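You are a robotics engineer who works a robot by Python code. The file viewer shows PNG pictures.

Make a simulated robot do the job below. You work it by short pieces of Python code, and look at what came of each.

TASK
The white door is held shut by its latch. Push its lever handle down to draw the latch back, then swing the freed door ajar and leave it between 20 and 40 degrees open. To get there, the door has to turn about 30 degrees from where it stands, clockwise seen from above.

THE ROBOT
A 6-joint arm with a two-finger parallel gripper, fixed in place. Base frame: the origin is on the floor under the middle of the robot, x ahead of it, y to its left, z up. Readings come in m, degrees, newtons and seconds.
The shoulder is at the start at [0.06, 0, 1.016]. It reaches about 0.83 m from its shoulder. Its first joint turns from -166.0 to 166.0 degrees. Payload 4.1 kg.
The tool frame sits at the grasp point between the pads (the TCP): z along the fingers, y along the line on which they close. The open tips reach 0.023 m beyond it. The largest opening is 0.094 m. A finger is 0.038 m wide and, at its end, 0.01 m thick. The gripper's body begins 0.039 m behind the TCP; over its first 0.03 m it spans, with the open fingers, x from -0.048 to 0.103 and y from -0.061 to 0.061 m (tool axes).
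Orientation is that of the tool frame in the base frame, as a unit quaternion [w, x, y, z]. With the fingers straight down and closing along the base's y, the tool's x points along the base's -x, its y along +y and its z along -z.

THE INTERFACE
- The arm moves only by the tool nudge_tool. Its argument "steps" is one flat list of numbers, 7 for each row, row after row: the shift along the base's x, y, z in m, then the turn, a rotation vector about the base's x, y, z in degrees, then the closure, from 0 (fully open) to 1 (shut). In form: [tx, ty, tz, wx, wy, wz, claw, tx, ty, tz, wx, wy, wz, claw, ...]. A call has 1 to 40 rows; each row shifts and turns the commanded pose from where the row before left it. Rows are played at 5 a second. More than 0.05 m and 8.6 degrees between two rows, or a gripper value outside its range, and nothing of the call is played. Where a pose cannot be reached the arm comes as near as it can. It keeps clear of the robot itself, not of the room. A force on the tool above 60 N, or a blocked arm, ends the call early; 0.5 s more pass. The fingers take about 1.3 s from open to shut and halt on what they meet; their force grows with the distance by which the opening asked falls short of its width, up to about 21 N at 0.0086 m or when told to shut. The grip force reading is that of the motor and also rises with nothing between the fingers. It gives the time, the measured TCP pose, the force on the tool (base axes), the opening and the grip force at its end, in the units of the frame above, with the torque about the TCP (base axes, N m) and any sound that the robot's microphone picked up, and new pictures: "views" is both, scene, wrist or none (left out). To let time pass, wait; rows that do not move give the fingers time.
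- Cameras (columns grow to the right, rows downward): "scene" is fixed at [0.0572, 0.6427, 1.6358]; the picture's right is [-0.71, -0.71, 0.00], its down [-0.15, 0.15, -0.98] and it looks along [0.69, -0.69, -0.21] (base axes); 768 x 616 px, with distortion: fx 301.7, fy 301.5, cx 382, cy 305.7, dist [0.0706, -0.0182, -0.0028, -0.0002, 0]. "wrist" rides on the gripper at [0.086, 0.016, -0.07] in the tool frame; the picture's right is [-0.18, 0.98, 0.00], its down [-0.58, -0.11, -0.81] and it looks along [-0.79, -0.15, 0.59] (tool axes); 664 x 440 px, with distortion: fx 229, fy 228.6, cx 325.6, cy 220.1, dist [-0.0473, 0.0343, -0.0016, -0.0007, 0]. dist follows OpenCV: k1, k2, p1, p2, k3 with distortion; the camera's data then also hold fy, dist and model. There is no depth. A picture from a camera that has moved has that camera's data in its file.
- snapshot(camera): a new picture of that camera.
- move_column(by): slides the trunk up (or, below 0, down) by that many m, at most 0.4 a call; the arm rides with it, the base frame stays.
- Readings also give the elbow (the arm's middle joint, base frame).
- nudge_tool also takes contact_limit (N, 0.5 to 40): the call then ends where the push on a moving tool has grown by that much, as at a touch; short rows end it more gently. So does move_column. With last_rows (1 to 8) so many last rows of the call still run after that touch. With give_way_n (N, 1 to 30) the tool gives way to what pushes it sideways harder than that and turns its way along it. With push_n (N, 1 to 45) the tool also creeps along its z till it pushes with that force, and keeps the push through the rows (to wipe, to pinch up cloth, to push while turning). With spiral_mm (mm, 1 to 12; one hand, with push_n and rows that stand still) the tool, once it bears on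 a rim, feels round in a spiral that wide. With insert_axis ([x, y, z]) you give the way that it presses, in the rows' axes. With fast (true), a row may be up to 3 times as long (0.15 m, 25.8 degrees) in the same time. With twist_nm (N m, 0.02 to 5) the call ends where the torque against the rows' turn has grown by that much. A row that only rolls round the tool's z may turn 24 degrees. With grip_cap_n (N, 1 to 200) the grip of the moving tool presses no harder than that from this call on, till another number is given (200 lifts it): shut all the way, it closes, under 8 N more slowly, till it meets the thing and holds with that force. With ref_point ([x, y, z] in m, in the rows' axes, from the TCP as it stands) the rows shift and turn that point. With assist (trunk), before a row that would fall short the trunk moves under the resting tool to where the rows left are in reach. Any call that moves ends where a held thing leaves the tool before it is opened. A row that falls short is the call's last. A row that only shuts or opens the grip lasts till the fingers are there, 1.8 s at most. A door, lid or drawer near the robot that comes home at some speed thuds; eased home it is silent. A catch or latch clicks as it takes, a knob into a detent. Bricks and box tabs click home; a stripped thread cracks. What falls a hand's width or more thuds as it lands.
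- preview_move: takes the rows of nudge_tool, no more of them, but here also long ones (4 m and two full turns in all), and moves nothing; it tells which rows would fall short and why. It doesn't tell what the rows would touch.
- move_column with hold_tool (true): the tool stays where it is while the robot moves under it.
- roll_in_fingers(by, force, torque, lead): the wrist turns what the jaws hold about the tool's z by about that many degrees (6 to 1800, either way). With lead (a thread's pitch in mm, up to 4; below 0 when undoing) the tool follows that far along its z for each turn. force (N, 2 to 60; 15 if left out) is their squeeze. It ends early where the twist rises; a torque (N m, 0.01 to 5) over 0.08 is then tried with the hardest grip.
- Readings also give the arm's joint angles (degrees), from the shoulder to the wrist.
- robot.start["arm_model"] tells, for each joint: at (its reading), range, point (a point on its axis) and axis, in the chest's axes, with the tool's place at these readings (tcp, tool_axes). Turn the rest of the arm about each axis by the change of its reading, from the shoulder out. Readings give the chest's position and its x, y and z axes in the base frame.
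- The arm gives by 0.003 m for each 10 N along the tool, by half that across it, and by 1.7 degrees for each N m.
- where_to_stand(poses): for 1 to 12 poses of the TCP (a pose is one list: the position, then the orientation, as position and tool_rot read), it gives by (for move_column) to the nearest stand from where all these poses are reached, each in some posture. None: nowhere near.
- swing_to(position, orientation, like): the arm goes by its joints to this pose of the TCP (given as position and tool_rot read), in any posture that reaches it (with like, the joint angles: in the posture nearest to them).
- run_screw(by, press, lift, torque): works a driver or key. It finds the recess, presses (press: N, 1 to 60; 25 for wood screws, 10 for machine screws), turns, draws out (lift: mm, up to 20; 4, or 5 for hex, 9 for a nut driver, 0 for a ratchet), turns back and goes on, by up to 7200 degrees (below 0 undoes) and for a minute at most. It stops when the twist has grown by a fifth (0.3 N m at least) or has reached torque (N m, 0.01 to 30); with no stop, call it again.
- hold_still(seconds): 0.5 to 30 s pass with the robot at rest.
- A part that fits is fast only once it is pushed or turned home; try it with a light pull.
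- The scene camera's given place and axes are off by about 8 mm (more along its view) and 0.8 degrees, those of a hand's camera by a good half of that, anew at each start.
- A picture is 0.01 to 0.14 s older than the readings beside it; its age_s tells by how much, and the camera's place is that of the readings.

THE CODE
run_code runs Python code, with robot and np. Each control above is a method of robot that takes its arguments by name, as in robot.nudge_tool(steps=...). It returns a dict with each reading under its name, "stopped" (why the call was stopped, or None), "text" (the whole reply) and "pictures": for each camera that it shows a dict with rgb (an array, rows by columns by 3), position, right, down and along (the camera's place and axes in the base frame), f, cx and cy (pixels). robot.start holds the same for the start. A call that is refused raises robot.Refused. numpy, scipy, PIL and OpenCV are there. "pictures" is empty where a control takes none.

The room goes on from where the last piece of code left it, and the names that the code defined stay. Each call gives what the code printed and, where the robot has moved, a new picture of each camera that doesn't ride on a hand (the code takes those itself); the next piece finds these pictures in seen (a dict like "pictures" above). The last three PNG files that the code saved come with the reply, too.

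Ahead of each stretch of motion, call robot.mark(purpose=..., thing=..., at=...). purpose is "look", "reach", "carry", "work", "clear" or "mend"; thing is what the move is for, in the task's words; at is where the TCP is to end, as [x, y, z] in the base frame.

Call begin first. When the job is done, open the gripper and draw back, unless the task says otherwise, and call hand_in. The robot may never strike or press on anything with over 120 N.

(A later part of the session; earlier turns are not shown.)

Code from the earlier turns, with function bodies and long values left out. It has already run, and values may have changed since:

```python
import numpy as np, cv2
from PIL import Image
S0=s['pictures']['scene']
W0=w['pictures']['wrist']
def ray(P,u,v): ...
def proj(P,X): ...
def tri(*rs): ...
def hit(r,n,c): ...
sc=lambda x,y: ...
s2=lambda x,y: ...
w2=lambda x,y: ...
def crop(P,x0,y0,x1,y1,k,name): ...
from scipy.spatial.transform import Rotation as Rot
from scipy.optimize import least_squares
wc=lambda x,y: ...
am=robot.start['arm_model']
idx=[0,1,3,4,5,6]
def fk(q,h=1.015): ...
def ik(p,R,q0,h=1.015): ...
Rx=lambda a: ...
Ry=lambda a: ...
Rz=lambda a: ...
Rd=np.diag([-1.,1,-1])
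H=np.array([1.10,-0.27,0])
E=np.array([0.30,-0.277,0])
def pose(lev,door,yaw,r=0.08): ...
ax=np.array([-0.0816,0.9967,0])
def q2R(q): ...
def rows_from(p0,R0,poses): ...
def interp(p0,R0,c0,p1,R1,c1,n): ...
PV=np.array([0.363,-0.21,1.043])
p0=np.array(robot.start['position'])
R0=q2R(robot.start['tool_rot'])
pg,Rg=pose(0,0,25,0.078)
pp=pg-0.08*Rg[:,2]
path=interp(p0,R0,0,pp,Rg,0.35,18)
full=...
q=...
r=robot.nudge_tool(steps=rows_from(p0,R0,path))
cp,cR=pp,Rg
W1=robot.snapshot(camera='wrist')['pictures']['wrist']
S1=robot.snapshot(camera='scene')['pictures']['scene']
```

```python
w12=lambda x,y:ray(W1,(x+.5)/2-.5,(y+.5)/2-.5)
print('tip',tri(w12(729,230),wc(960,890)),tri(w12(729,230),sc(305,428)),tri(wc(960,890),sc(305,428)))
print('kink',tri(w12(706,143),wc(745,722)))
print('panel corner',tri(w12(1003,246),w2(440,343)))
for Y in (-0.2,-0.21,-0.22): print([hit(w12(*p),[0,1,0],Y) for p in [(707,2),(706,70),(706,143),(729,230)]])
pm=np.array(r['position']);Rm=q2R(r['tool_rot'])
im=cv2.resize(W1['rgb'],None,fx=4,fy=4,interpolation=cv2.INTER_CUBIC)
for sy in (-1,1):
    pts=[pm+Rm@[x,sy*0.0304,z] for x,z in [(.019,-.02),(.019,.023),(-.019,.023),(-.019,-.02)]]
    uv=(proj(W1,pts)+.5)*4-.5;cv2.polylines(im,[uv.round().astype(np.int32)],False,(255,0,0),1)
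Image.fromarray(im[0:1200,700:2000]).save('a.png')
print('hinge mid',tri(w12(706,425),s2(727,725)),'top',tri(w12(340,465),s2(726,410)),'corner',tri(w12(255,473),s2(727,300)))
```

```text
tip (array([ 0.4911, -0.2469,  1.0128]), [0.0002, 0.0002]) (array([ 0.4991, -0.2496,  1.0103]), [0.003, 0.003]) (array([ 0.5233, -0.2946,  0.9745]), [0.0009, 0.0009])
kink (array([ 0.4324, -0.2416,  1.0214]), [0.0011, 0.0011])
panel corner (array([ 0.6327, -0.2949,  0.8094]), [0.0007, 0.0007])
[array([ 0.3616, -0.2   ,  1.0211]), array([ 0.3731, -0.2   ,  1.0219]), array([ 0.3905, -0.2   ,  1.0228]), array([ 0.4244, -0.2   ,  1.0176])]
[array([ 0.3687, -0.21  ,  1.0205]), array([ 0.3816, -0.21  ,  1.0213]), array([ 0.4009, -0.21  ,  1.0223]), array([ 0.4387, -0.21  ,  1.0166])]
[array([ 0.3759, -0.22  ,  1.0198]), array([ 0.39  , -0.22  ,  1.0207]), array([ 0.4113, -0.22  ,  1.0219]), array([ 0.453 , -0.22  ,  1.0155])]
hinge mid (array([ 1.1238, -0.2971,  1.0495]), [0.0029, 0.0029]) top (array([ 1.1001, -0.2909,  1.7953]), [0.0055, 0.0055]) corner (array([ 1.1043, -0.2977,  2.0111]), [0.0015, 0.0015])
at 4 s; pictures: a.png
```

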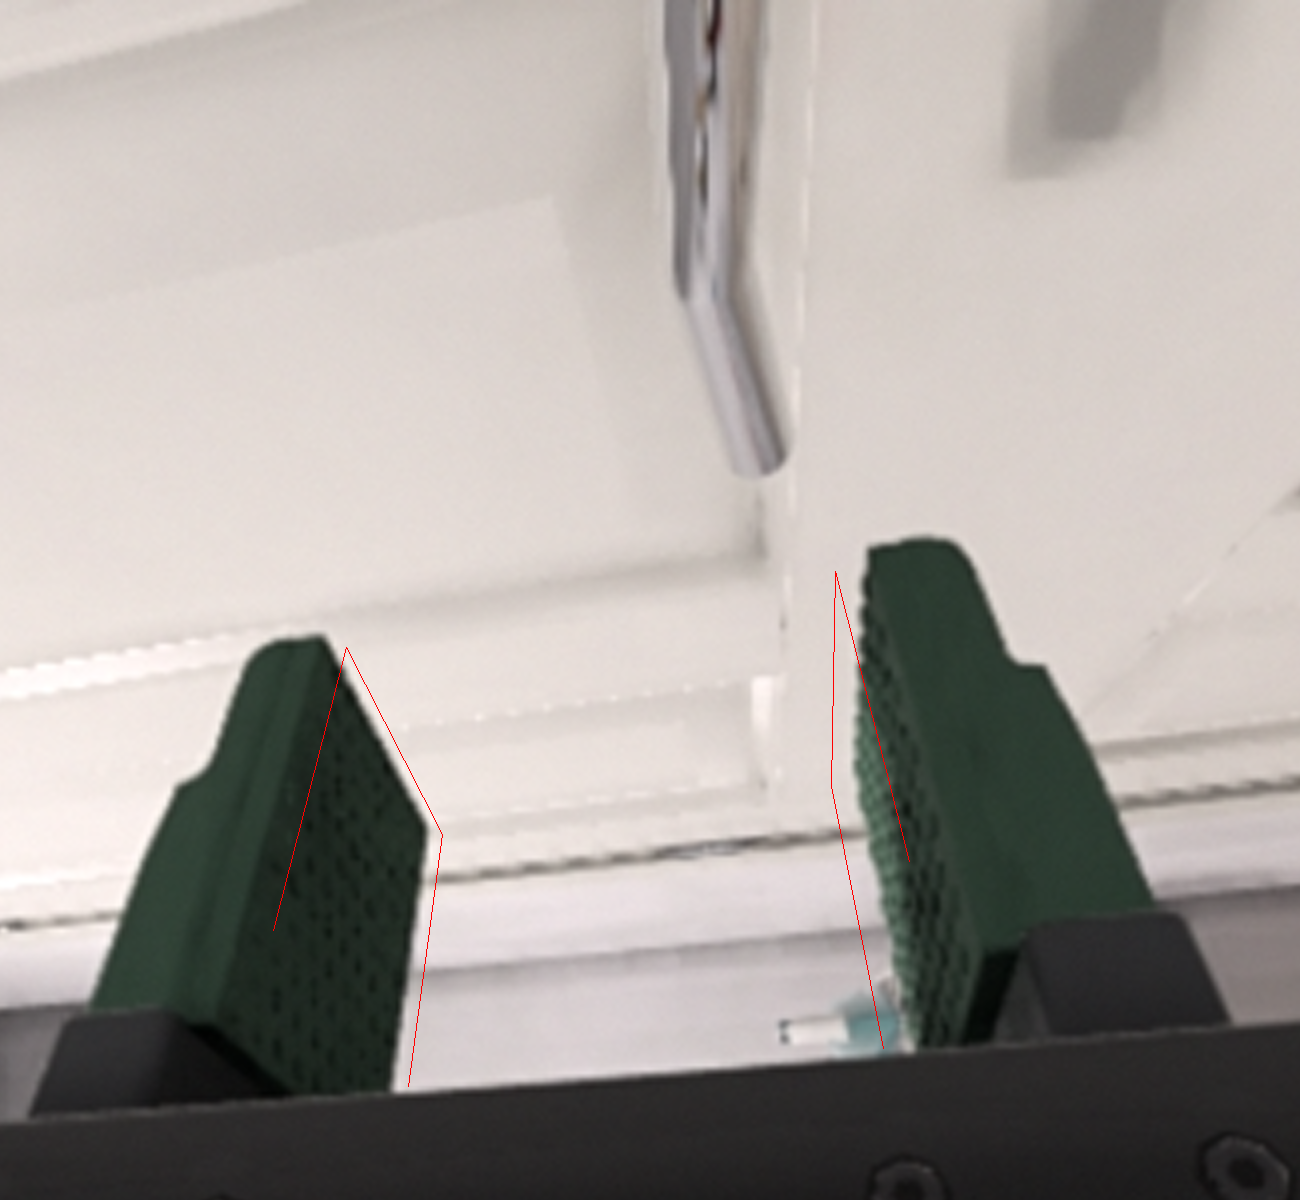

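```python
h2=lambda x,y:((x+.5)/2-.5,(y+.5)/2-.5)
c9=lambda x,y:(440+(x+.5)/9-.5,380+(y+.5)/9-.5)
c6=lambda x,y:((x+.5)/6-.5,40+(y+.5)/6-.5)
c4=lambda x,y:((x+700+.5)/4-.5,(y+.5)/4-.5)
b5=lambda x,y:(330+(x+.5)/5-.5,360+(y+.5)/5-.5)
def adj(P,d):
    B=np.stack([P['right'],P['down'],P['along']],1);B2=B@Rot.from_rotvec(d[3:]).as_matrix()
    Q=dict(P);Q['position']=P['position']+B@d[:3];Q['right'],Q['down'],Q['along']=B2.T;return Q
obs={'key':[('S',c9(666,646)),('0',c6(358,311))],
'pbn':[('S',c9(724,757)),('0',c6(342,120))],
'pbf':[('S',c9(610,700)),('0',c6(574,345))],
'tip':[('S',c9(305,428)),('0',c6(960,890)),('1',c4(758,460))],
'kink':[('0',c6(745,722)),('1',c4(712,288))],
'pc':[('0',h2(440,343)),('1',h2(1000,247)),('S',b5(545,443))],
'pc2':[('0',c6(882,252)),('S',c9(524,930))],
'pc3':[('0',c6(480,617)),('S',c9(560,500))],
'hb':[('S',b5(170,932)),('0',h2(597,278))],
'hm':[('1',h2(706,425)),('S',h2(727,725))],
'ht':[('1',h2(340,465)),('S',h2(726,410))],
'tc':[('1',h2(255,473)),('S',h2(727,300))],
'rc':[('S',h2(587,948)),('0',h2(645,422)),('1',h2(1075,442))]}
names=list(obs);C={'S':S0,'0':W0,'1':W1}
X0=np.array([tri(*[ray(C[c],*uv) for c,uv in obs[n]])[0] for n in names])
fing=[('0',p0,R0,.047,[h2(447,329),h2(513,419),h2(864,262),h2(840,378)]),('1',pm,Rm,.0304,[c4(325,636),c4(428,828),c4(868,549),c4(855,770)])]
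def res(v,show=False):
    ds,dw=v[:6],v[6:12];fo=v[12:15];X=v[15:].reshape(-1,3)
    Cc={'S':adj(S0,ds),'0':adj(W0,dw),'1':adj(W1,dw)};o=[]
    for n,x in zip(names,X):
        for c,uv in obs[n]:
            e=proj(Cc[c],x)[0]-uv;o+=list(e/1.0)
            if show:print(n,c,e.round(1),x)
    for c,p,R,w,uvs in fing:
        for (sx,sy),uv in zip([(1,-1),(-1,-1),(1,1),(-1,1)],uvs):
            e=proj(Cc[c],p+R@[sx*(.019+fo[0]),sy*(w+fo[1]),.023+fo[2]])[0]-uv;o+=list(e)
            if show:print('f',e.round(1))
    o+=list(ds/[.006,.006,.01,.01,.01,.01])+list(dw/[.004,.004,.006,.006,.006,.006])+list(fo/.001)
    o+=[X[names.index('hb')][2]/.008,X[names.index('rc')][2]/.01]
    for c,px in [(np.array([0.0437,-0.0006,1.3315]),(1364,902)),(np.array([0.3821,0.0263,1.3582]),(922,733))]:
        oo,d=ray(Cc['S'],*h2(*px));n=np.cross(d,ax);o.append((oo-c)@n/np.linalg.norm(n)/.002)
    return np.array(o)
sol=least_squares(res,np.r_[np.zeros(15),X0.ravel()],loss='soft_l1',x_scale=.01)
res(sol.x,True);print(sol.x[:15])
ds,dw=sol.x[:6],sol.x[6:12];Sa,W0a,W1a=adj(S0,ds),adj(W0,dw),adj(W1,dw)
XX=dict(zip(names,sol.x[15:].reshape(-1,3)))
Y=XX['key'][1]
print('hub',hit(ray(W0a,*c6(10,430)),[0,1,0],Y+.008),hit(ray(Sa,*c9(690,505)),[0,1,0],Y+.008))
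print('edge',hit(ray(Sa,*c9(890,520)),[0,1,0],Y-.005))
Y=XX['kink'][1]
print([hit(ray(W0a,*c6(*p)),[0,1,0],Y) for p in [(400,430),(480,480),(600,590)]],[hit(ray(W1a,*c4(*p)),[0,1,0],Y) for p in [(716,2),(714,150)]])
```

```text
key S [ 0.2 -0.2] [ 0.3764 -0.3061  0.9513]
key 0 [ 0.1 -0. ] [ 0.3764 -0.3061  0.9513]
pbn S [-0.3  0.2] [ 0.3559 -0.3081  0.9157]
pbn 0 [-0.1  0. ] [ 0.3559 -0.3081  0.9157]
pbf S [-0.3  0.1] [ 0.399  -0.3153  0.91  ]
pbf 0 [-0.1 -0. ] [ 0.399  -0.3153  0.91  ]
tip S [-0.6 -0.6] [ 0.4897 -0.2417  1.0158]
tip 0 [-1.2 -0.2] [ 0.4897 -0.2417  1.0158]
tip 1 [0.3 0.4] [ 0.4897 -0.2417  1.0158]
kink 0 [ 0.7 -0.1] [ 0.4335 -0.2354  1.0237]
kink 1 [-0.2 -0.3] [ 0.4335 -0.2354  1.0237]
pc 0 [0.3 4.6] [ 0.6461 -0.2997  0.8127]
pc 1 [ 0.1 -0. ] [ 0.6461 -0.2997  0.8127]
pc S [2.  1.2] [ 0.6461 -0.2997  0.8127]
pc2 0 [0. 0.] [ 0.4242 -0.32    0.7926]
pc2 S [ 0. -0.] [ 0.4242 -0.32    0.7926]
pc3 0 [ 0. -0.] [ 0.4357 -0.3541  0.9559]
pc3 S [ 0.1 -0.1] [ 0.4357 -0.3541  0.9559]
hb S [-0.2 -0.3] [ 1.0951 -0.2849 -0.0002]
hb 0 [-0.  -0.6] [ 1.0951 -0.2849 -0.0002]
hm 1 [0.3 0.2] [ 1.0894 -0.2906  1.0549]
hm S [ 0.3 -0.4] [ 1.0894 -0.2906  1.0549]
ht 1 [0.3 0.3] [ 1.0771 -0.2882  1.7778]
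ht S [ 0.5 -0.3] [ 1.0771 -0.2882  1.7778]
tc 1 [-0.3 -0.3] [ 1.0831 -0.2952  1.9887]
tc S [-0.4  0.2] [ 1.0831 -0.2952  1.9887]
rc S [0.1 0.4] [ 1.8269 -0.2805 -0.0014]
rc 0 [ 0.1 -0.4] [ 1.8269 -0.2805 -0.0014]
rc 1 [-0.6 -0. ] [ 1.8269 -0.2805 -0.0014]
f [-0.  -3.1]
f [-0.9 -1.2]
f [-1.2 -2.7]
f [-0.7 -0.8]
f [0.3 1. ]
f [0.5 1.4]
f [0.6 1.3]
f [1.2 2.8]
[ 0.0007  0.0029  0.0162 -0.0041  0.0112 -0.0008 -0.0002 -0.0008  0.0092
 -0.0011 -0.0049 -0.0002 -0.0008  0.0008 -0.0003]
hub [ 0.3687 -0.2981  1.0206] [ 0.3706 -0.2981  1.0146]
edge [ 0.3113 -0.3111  1.033 ]
[array([ 0.3738, -0.2354,  1.0243]), array([ 0.3834, -0.2354,  1.0218]), array([ 0.4036, -0.2354,  1.0232])] [array([ 0.3936, -0.2354,  1.0208]), array([ 0.411 , -0.2354,  1.022 ])]
at 4 s; pictures: none, as the robot has not moved
```

```python
H=np.array([1.09,-0.29,0]);PV=np.array([0.368,-0.238,1.020]);E=np.array([0.308,-0.299,0])
G=np.array([0.448,-0.239,1.0215]);RG=Ry(5)@Rz(25)@Rx(-90)@Rd
def pose(lev,door):
    p=PV+Ry(lev)@(G-PV);R=Ry(lev)@RG
    return H+Rz(-door)@(p-H),Rz(-door)@R
q=np.array([0,10,120,-90,90,0.])
for lev,door in [(0,0),(40,0),(40,4),(0,6),(0,15),(0,24),(0,26),(0,28),(0,30)]:
    p,R=pose(lev,door);q,c=ik(p,R,q);pts=fk(q)[2]
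    e=H+Rz(-door)@(E-H);u=pts[4][:2]-[.06,0];u/=np.linalg.norm(u);d=e[:2]-[.06,0]
    print(lev,door,q.round(0),'edge lateral %.3f radial %.3f elbow radial %.3f'%(d[0]*u[1]-d[1]*u[0],d@u,(pts[2][:2]-[.06,0])@u))
robot.mark(purpose='reach',thing='lever handle',at=[float(x) for x in G])
r=robot.nudge_tool(steps=rows_from(cp,cR,interp(cp,cR,.35,G,RG,.45,10)))
cp,cR=G,RG
print(r['text'])
W2=robot.snapshot(camera='wrist')['pictures']['wrist'];S2=robot.snapshot(camera='scene')['pictures']['scene']
im=cv2.resize(W2['rgb'],None,fx=2,fy=2,interpolation=cv2.INTER_CUBIC)
for uv in proj(adj(W2,dw),[XX['tip'],XX['kink'],[.40,-.2354,1.022]]): cv2.circle(im,tuple(int(x) for x in uv*2+.5),4,(255,0,0),-1)
Image.fromarray(im).save('w2.png');crop(S2,440,380,570,490,9,'s2c.png')
```

```text
0 0 [  14.   17.  134. -124.   70.   61.] edge lateral 0.230 radial 0.313 elbow radial 0.125
40 0 [  14.   18.  133. -110.   60.   19.] edge lateral 0.231 radial 0.313 elbow radial 0.132
40 4 [  5.  19. 131. -98.  65.  17.] edge lateral 0.222 radial 0.270 elbow radial 0.137
0 6 [   1.   19.  130. -106.   78.   56.] edge lateral 0.214 radial 0.254 elbow radial 0.136
0 15 [-14.  27. 116. -85.  91.  49.] edge lateral 0.160 radial 0.240 elbow radial 0.175
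0 24 [-23.  40.  93. -73. 104.  41.] edge lateral 0.103 radial 0.295 elbow radial 0.229
0 26 [-24.  44.  86. -72. 108.  39.] edge lateral 0.091 radial 0.313 elbow radial 0.242
0 28 [-25.  48.  78. -71. 111.  36.] edge lateral 0.080 radial 0.333 elbow radial 0.255
0 30 [-26.  52.  70. -70. 115.  33.] edge lateral 0.069 radial 0.354 elbow radial 0.269
time_s: 6.8
position: [0.4486, -0.2397, 1.0225]
tool_rot: [0.122, -0.183, 0.696, -0.684]
contact_force: [0.9, -0.3, -0.3]
ft_torque: [0.02, 0.0, -0.03]
grip_width: 0.052
grasp_force: 0.1
joint angles: [14.1, 17.0, 0.0, 133.5, -124.4, 70.1, 61.4]
elbow: [0.1799, -0.0325, 1.3037]
joints allow a turn about the tool's z of: [110.0, -230.0]
trunk travel left (down, up): [-0.446, 0.144]
chest position: [0.0002, 0.0006, 1.015]
chest axes: [[1.0, 0.0, 0.0], [0.0, 1.0, -0.0001], [0.0, 0.0001, 1.0]]
at 7 s; pictures: scene, w2.png, s2c.png
```

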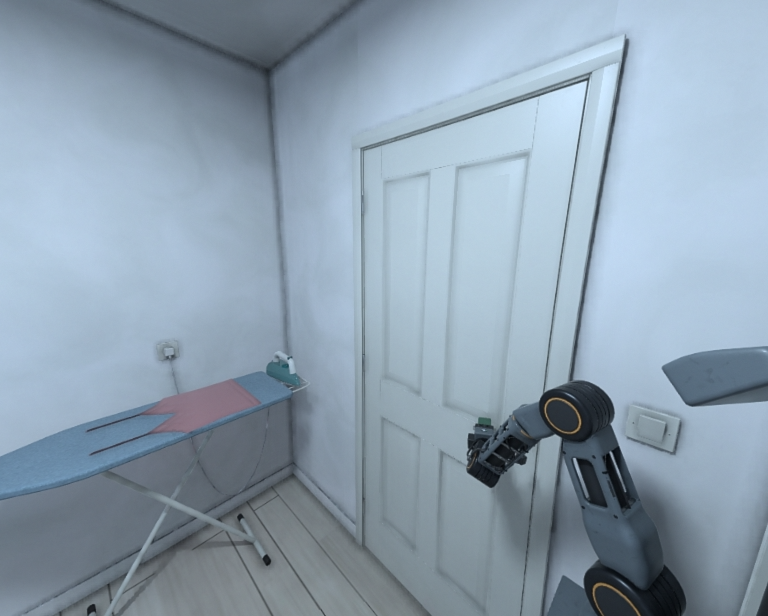

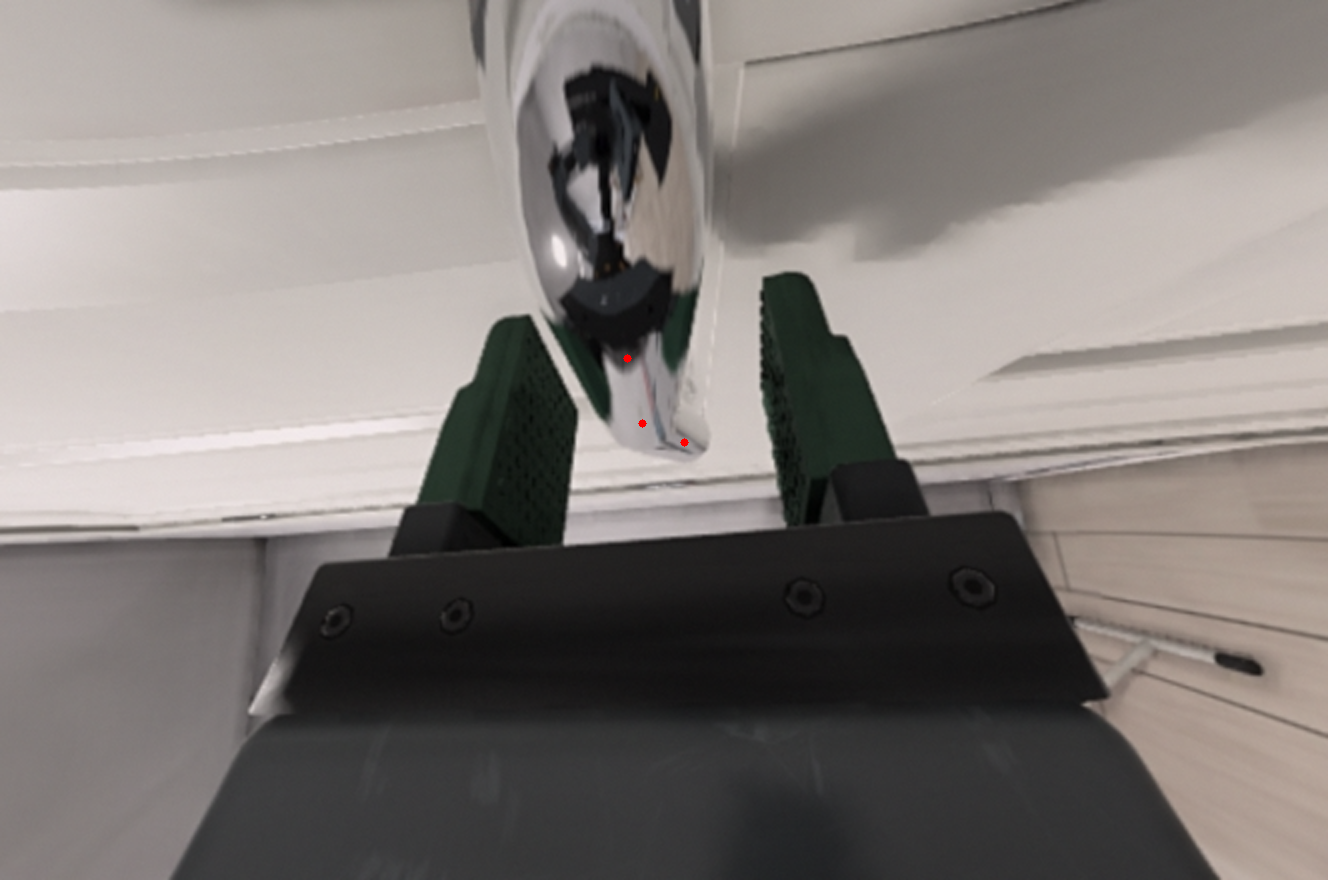

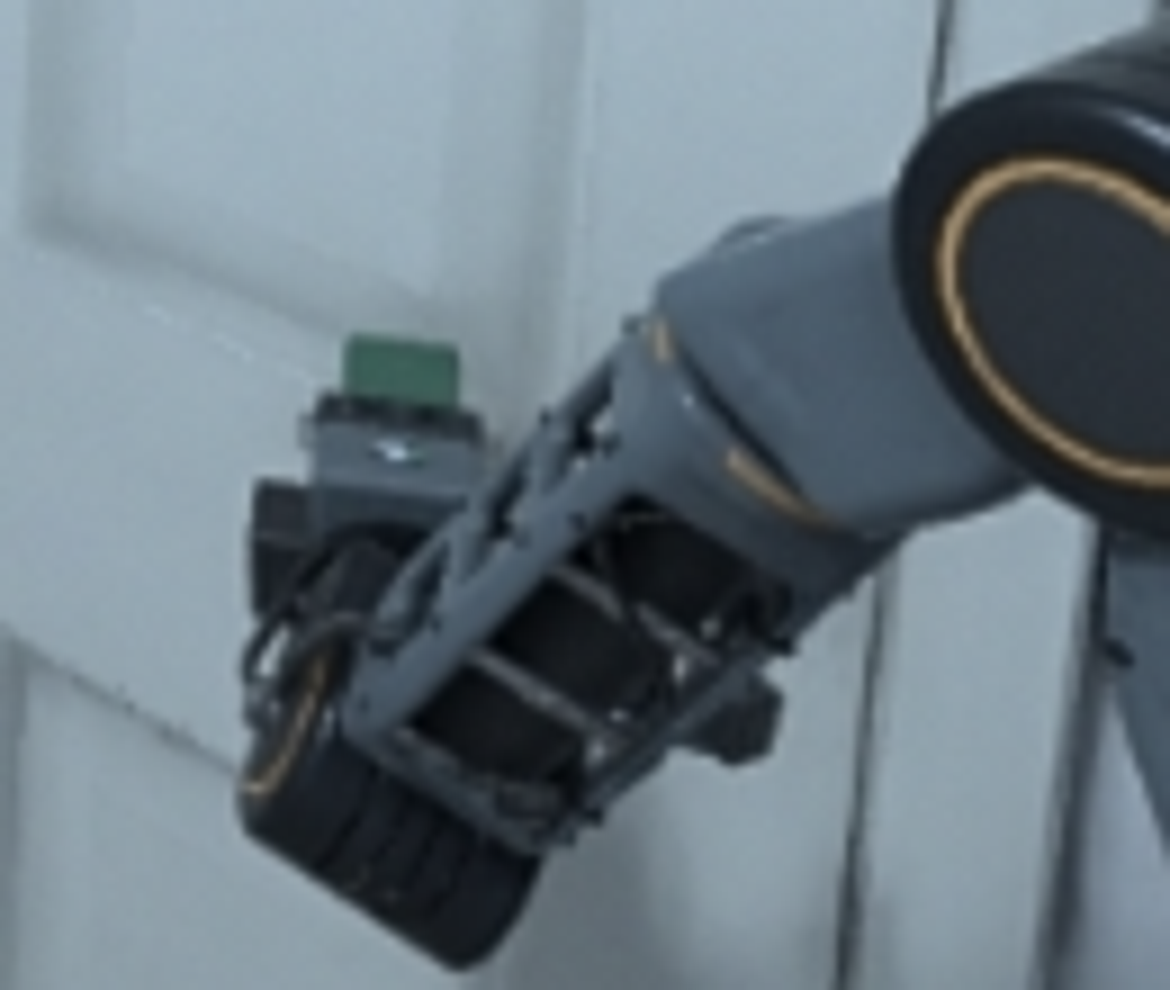

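```python
r=robot.nudge_tool(steps=[0,0,0,0,0,0,1.0])
def brief(r): print(r['stopped'],'|',' | '.join(l for l in r['text'].split('\n') if not l.startswith(('chest','trunk','joints allow'))))
brief(r)
def state(r):
    p=np.array(r['position']);s=least_squares(lambda v:pose(*v)[0]-p,[10,1]);return s.x,s.fun
if 0.008<r['grip_width']<0.028 and np.linalg.norm(r['contact_force'])<15:
    robot.mark(purpose='work',thing='lever handle',at=[float(x) for x in pose(30,0)[0]])
    ps=[(*pose(l,0),1) for l in (2,6,10,14,18,22,26,30)]
    r=robot.nudge_tool(steps=rows_from(cp,cR,ps),contact_limit=30,views='wrist')
    cp,cR=ps[-1][:2]
    brief(r);print(state(r))
    crop(r['pictures']['wrist'],0,0,664,440,2,'w3.png')
```

```text
None | time_s: 8.0 | position: [0.4484, -0.2396, 1.022] | tool_rot: [0.117, -0.189, 0.697, -0.682] | contact_force: [-1.0, -0.4, -0.1] | mean force: [-0.14, -0.08, 0.02] | ft_torque: [0.05, 0.6, 0.01] | grip_width: 0.0171 | grasp_force: 20.8 | joint angles: [14.1, 16.9, 0.0, 133.5, -124.1, 69.6, 60.4] | elbow: [0.1794, -0.0287, 1.3039]
None | time_s: 10.1 | position: [0.4407, -0.2406, 0.9845] | tool_rot: [-0.065, -0.357, 0.703, -0.612] | contact_force: [3.9, -0.9, 11.0] | ft_torque: [0.08, 0.58, -0.01] | grip_width: 0.0167 | grasp_force: 20.9 | joint angles: [14.0, 17.6, 0.0, 132.7, -114.5, 60.8, 29.3] | elbow: [0.1835, -0.0316, 1.2992]
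(array([27.0633, -0.135 ]), array([-0.0009,  0.0001,  0.0004]))
at 10 s; pictures: scene, w3.png
```

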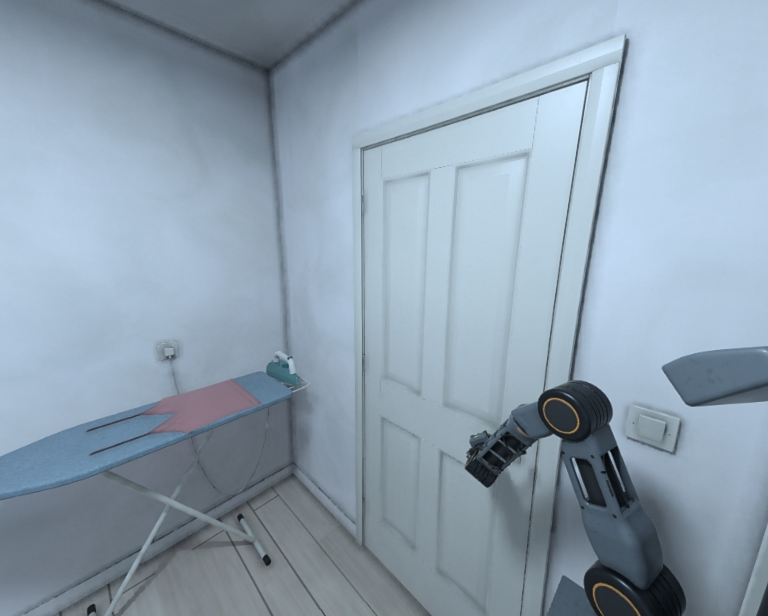

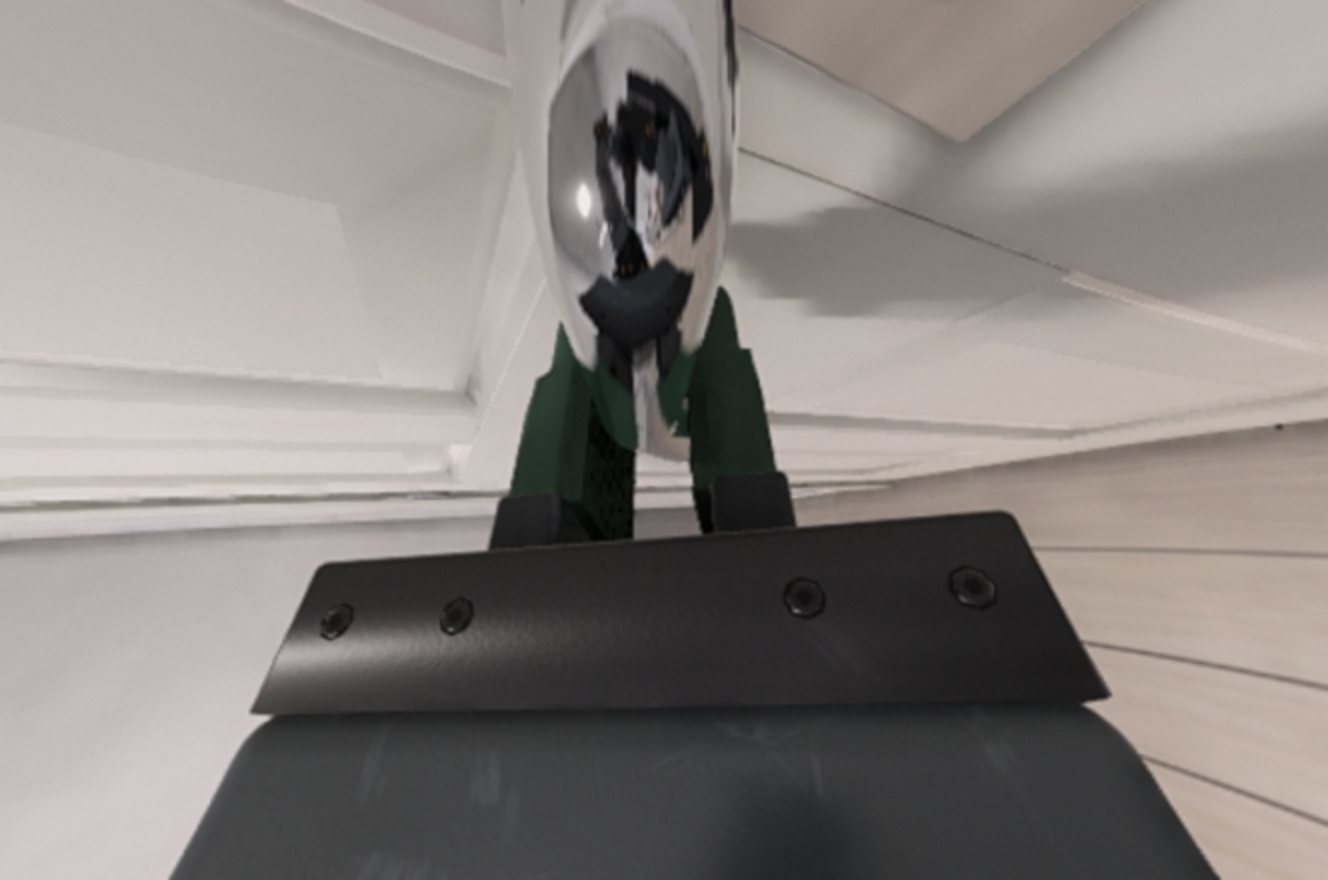

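```python
robot.mark(purpose='work',thing='lever handle',at=[float(x) for x in pose(45,0)[0]])
ps=[(*pose(l,0),1) for l in np.arange(32,55,2)]
r=robot.nudge_tool(steps=rows_from(cp,cR,ps),contact_limit=9,views='wrist')
brief(r);print(state(r))
print(np.degrees(Rot.from_matrix(q2R(r['tool_rot'])@RG.T).as_rotvec()))
crop(r['pictures']['wrist'],0,0,664,440,2,'w3.png')
```

```text
stopped in row 9: the force on the tool changed by as much as was asked; the commanded pose now lies on the row's line, as far along as the tool got | time_s: 12.4 | position: [0.4305, -0.239, 0.9714] | tool_rot: [-0.139, -0.421, 0.69, -0.572] | contact_force: [2.1, 0.2, 1.3] | ft_torque: [-0.11, -0.15, 0.04] | grip_width: 0.0169 | grasp_force: 21.0 | joint angles: [13.8, 18.0, 0.0, 132.3, -109.1, 59.2, 15.5] | elbow: [0.1861, -0.0316, 1.3005] | stopped in row 9: the force on the tool changed by as much as was asked; the commanded pose now lies on the row's line, as far along as the tool got
(array([38.941 , -0.0045]), array([ 0.0007, -0.0001, -0.0005]))
[-0.4896 42.7429  0.2014]
at 12 s; pictures: scene, w3.png
```

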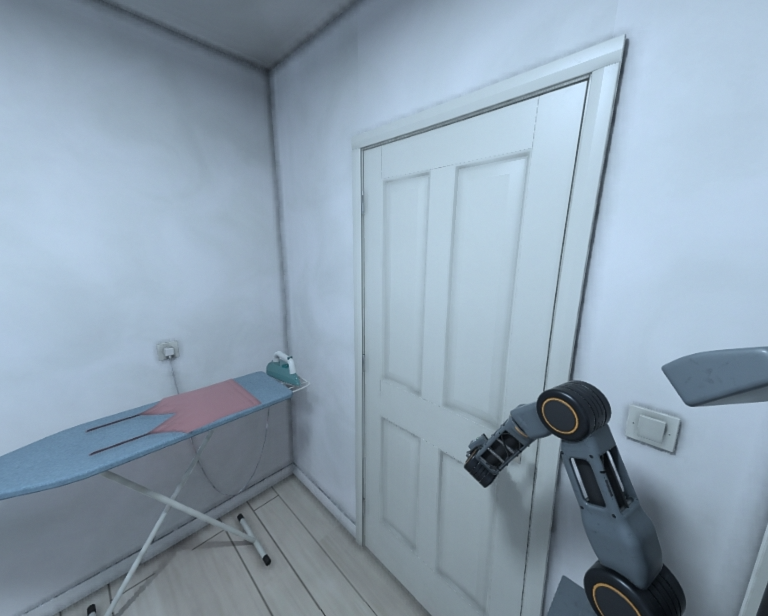

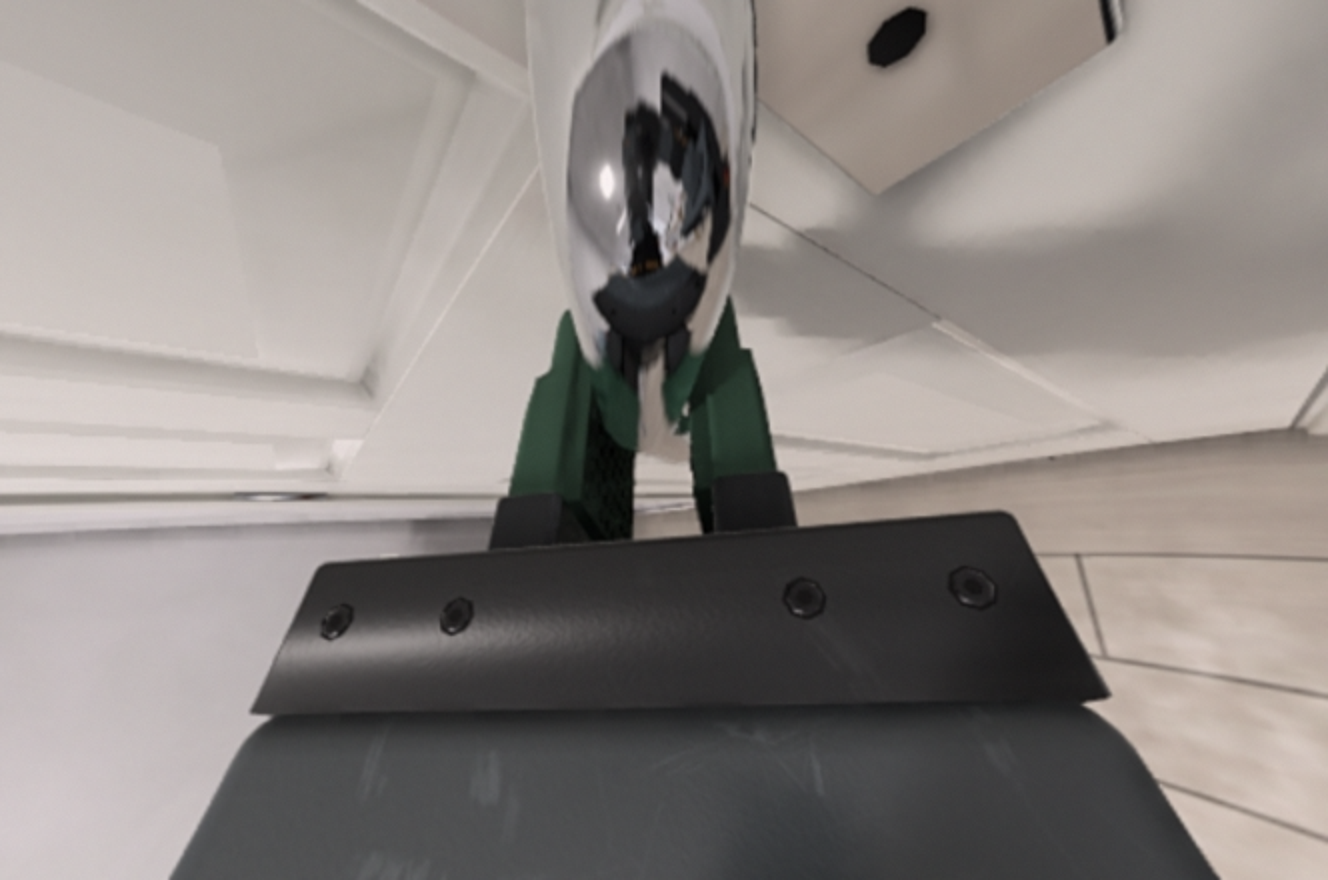

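```python
cp,cR=np.array(r['position']),q2R(r['tool_rot'])
robot.mark(purpose='work',thing='white door',at=[float(x) for x in pose(42,4)[0]])
ps=[(*pose(42,d),1) for d in (0,0.3,0.7,1.1,1.5,1.9,2.3,2.7,3.1,3.5,3.9)]
r=robot.nudge_tool(steps=rows_from(cp,cR,ps),contact_limit=22,views='wrist')
cp,cR=ps[-1][:2]
brief(r);print(state(r))
crop(r['pictures']['wrist'],0,0,664,440,2,'w3.png')
```

```text
None | time_s: 14.9 | position: [0.4363, -0.1953, 0.9721] | tool_rot: [-0.155, -0.393, 0.706, -0.569] | contact_force: [9.2, -0.8, 12.0] | ft_torque: [0.04, 0.12, -0.13] | grip_width: 0.0167 | grasp_force: 20.9 | joint angles: [5.4, 19.0, 0.0, 130.7, -97.4, 65.0, 14.0] | elbow: [0.1928, -0.0156, 1.298]
(array([38.1212,  3.8119]), array([ 0.0004, -0.0001, -0.0003]))
at 15 s; pictures: scene, w3.png
```

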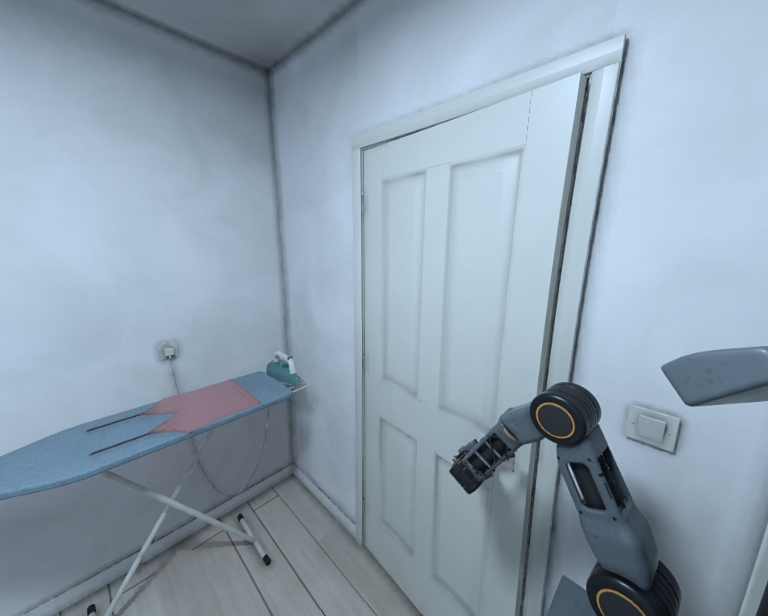

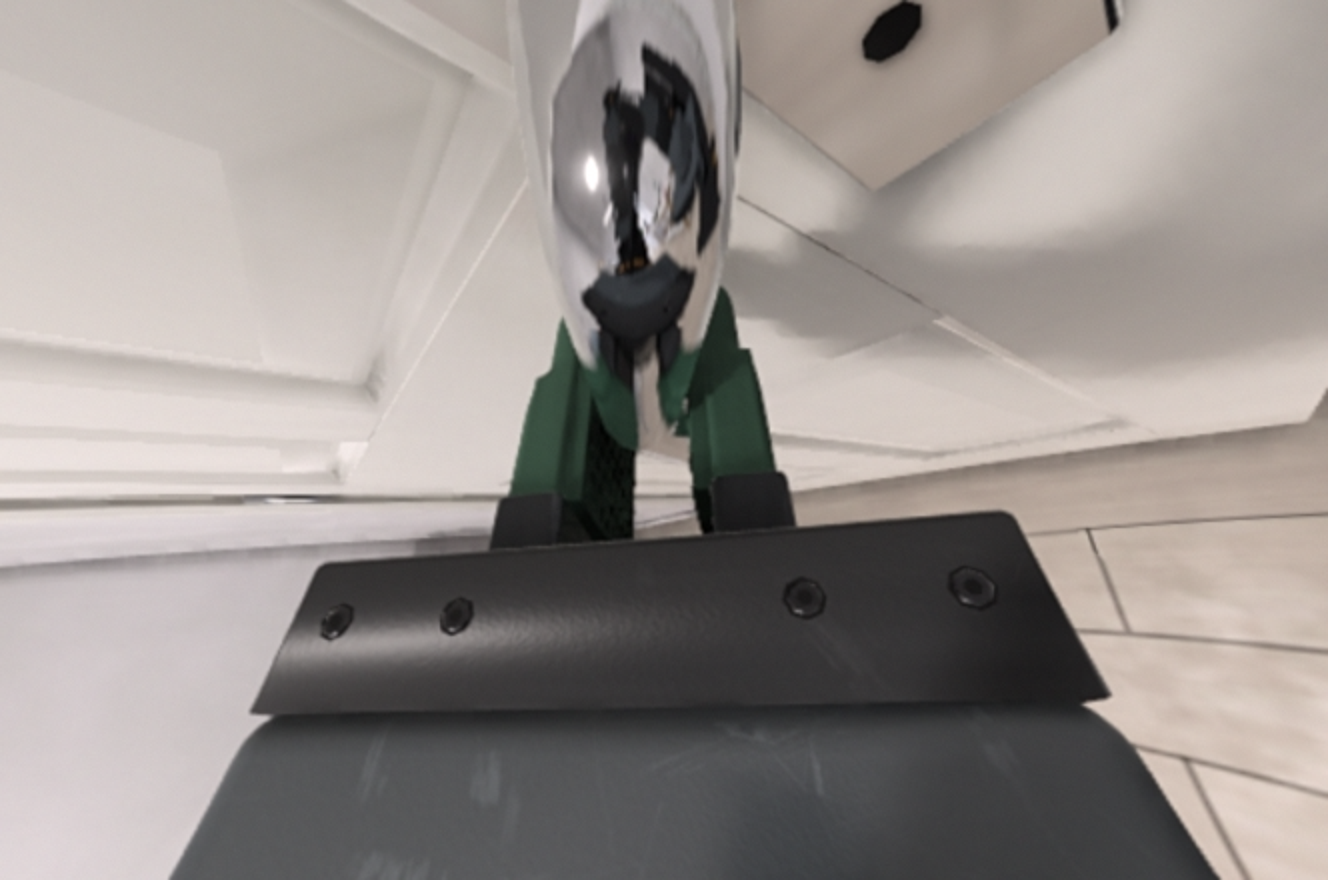

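```python
robot.mark(purpose='work',thing='white door',at=[float(x) for x in pose(0,28)[0]])
ss=lambda t:np.clip(t,0,1)**2*(3-2*np.clip(t,0,1))
n=16
ps=[(*pose(42*(1-ss((i-2)/(n-2))),3.9+(17-3.9)*ss(i/n)),1) for i in range(1,n+1)]
r=robot.nudge_tool(steps=rows_from(cp,cR,ps),views='wrist')
cp,cR=ps[-1][:2]
brief(r);print(state(r),cp)
crop(r['pictures']['wrist'],0,0,664,440,2,'w3.png')
```

```text
None | time_s: 18.4 | position: [0.4913, -0.0537, 1.0214] | tool_rot: [0.008, -0.085, 0.72, -0.689] | contact_force: [-0.9, -0.1, 0.1] | ft_torque: [0.26, 0.8, -0.2] | grip_width: 0.0167 | grasp_force: 21.0 | joint angles: [-16.5, 29.5, 0.0, 111.4, -81.1, 93.5, 45.4] | elbow: [0.2365, 0.0511, 1.2713] | heard: thud
(array([ 0.078 , 16.9965]), array([-0.0003,  0.0001, -0.    ])) [ 0.491  -0.0535  1.0215]
at 18 s; pictures: scene, w3.png
```

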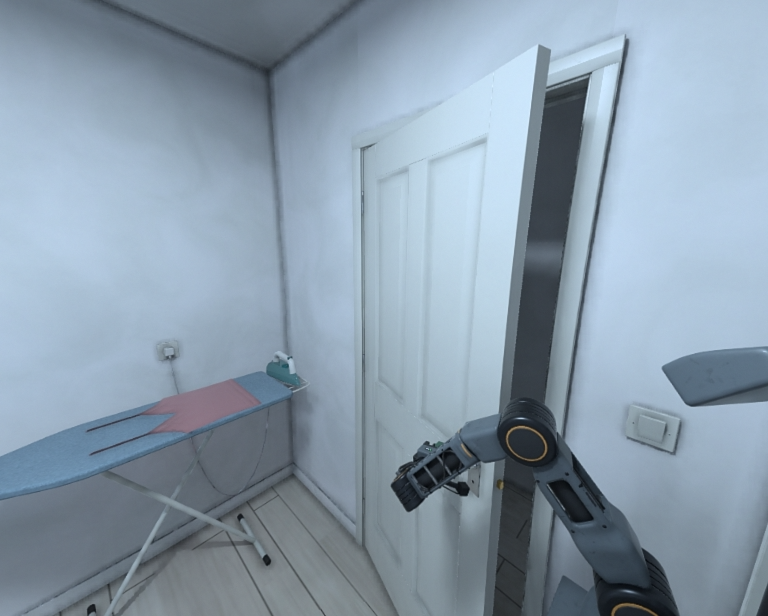

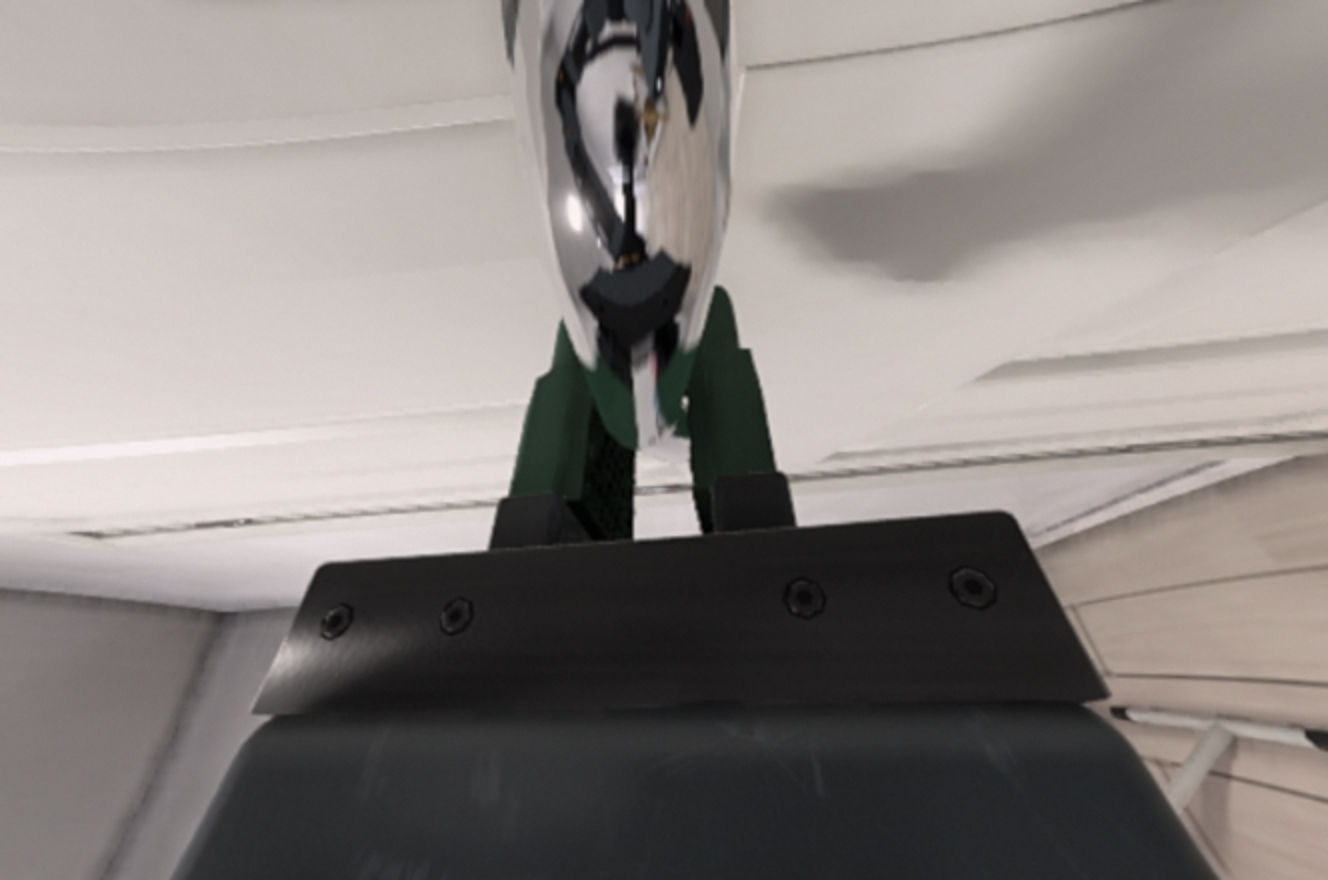

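```python
S4=robot.snapshot(camera='scene')['pictures']['scene']
d=np.abs(cv2.GaussianBlur(S4['rgb'],(3,3),0).astype(int)-cv2.GaussianBlur(S0['rgb'],(3,3),0)).max(2)
Image.fromarray(np.clip(d*5,0,255).astype(np.uint8)).save('diff.png')
TC=hit(ray(Sa,*h2(1174,160)),[0,1,0],-0.298);print(TC)
def door_angle(uv):
    s=least_squares(lambda a:proj(Sa,H+Rz(-a[0])@(TC-H))[0]-uv,[15.]);return s.x,s.fun
print(door_angle([538.5,44.5]))
crop(S4,380,360,640,616,4,'a.png')
pe,Re=pose(0,28)
pr=pe-0.10*Re[:,2]+np.array([0.0,0,0]);Rr=Rz(12)@Re
print(pe,pr)
print(robot.preview_move(steps=rows_from(cp,cR,[(*pose(0,d),1) for d in (20,24,28)]+interp(pe,Re,0,pr,Rr,0,8)))['text'])
q=np.array([-16,30,111,-81,93,45.])
for p,R,c in interp(pe,Re,0,pr,Rr,0,8):
    q,_=ik(p,R,q);print(q.round(0))
```

```text
[ 0.3092 -0.298   1.9883]
(array([16.7432]), array([ 0.3505, -0.759 ]))
[0.5471 0.0564 1.0215] [0.5525 0.1562 1.0252]
every row is in reach
[-26.  48.  78. -71. 111.  36.]
[-27.  48.  78. -71. 111.  35.]
[-29.  49.  77. -71. 111.  35.]
[-30.  49.  75. -72. 111.  34.]
[-32.  50.  74. -72. 111.  33.]
[-34.  51.  72. -73. 111.  32.]
[-35.  51.  71. -73. 111.  32.]
[-35.  51.  71. -73. 111.  31.]
at 18 s; pictures: scene, diff.png, a.png
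```

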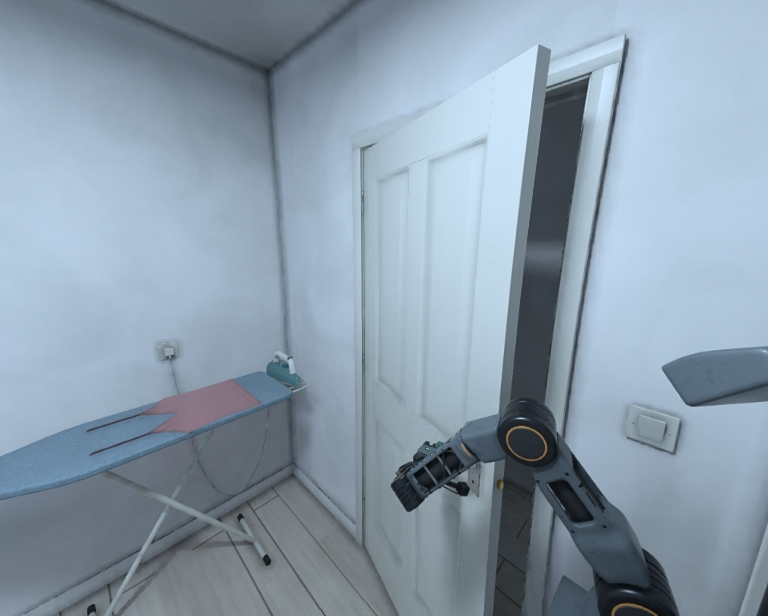

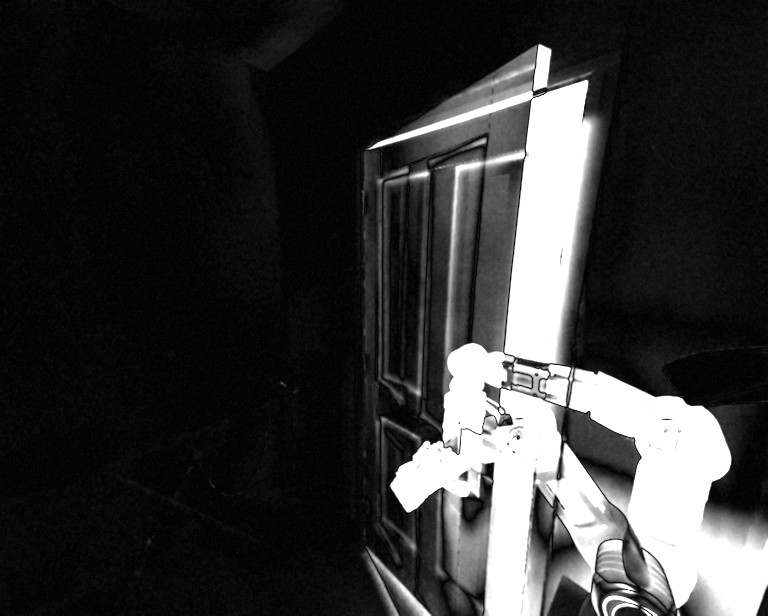

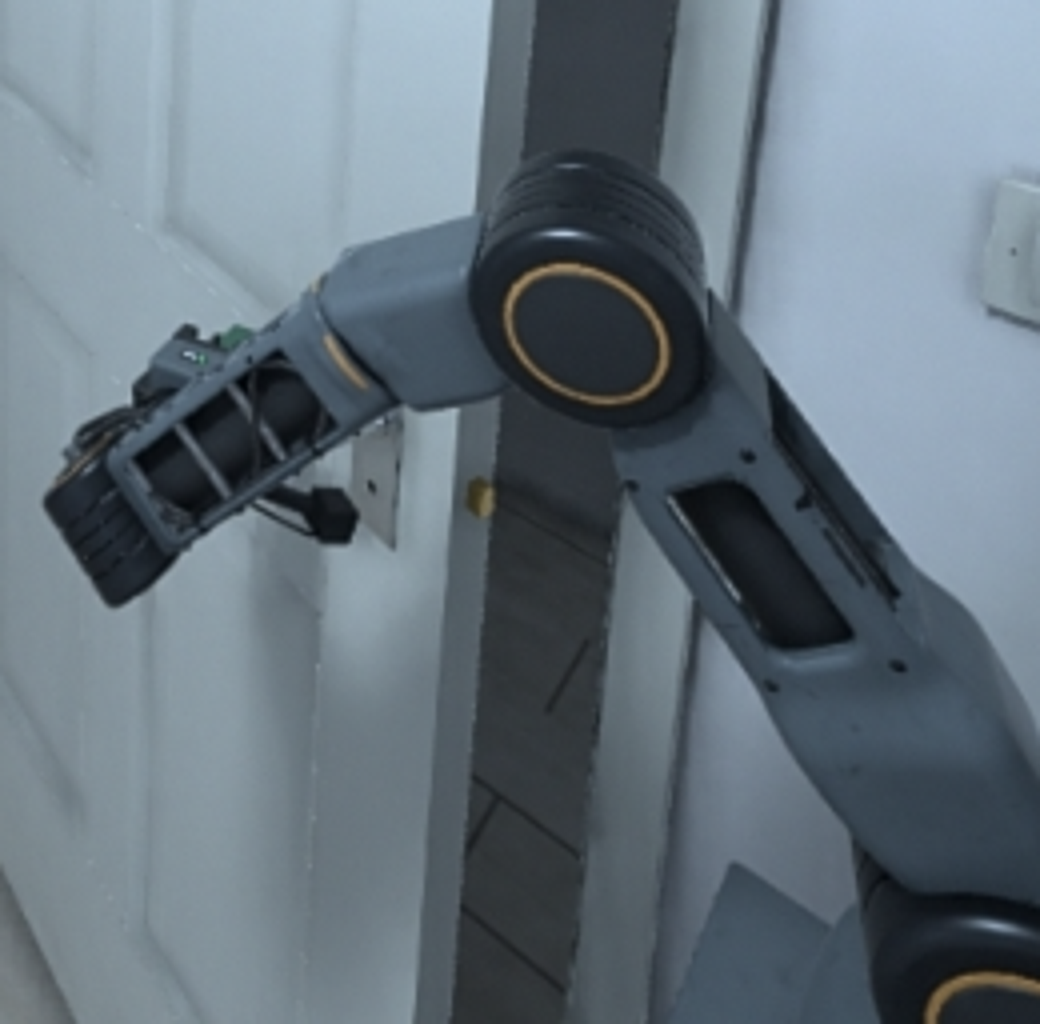

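```python
robot.mark(purpose='work',thing='white door',at=[float(x) for x in pe])
n=14
ps=[(*pose(0,17+11*ss(i/n)),1) for i in range(1,n+1)]
r=robot.nudge_tool(steps=rows_from(cp,cR,ps),views='both')
cp,cR=ps[-1][:2]
brief(r);print(state(r),cp)
crop(r['pictures']['wrist'],0,0,664,440,2,'w3.png')
```

```text
None | time_s: 21.6 | position: [0.5489, 0.0559, 1.0209] | tool_rot: [-0.057, -0.015, 0.724, -0.687] | contact_force: [1.8, -2.4, 0.4] | ft_torque: [0.38, 0.8, -0.26] | grip_width: 0.0168 | grasp_force: 20.9 | joint angles: [-25.0, 47.9, 0.0, 77.9, -70.0, 111.1, 34.3] | elbow: [0.2943, 0.1089, 1.2004]
(array([ 0.4429, 28.0468]), array([-0.0015,  0.001 , -0.    ])) [0.5471 0.0564 1.0215]
at 22 s; pictures: scene, w3.png
```

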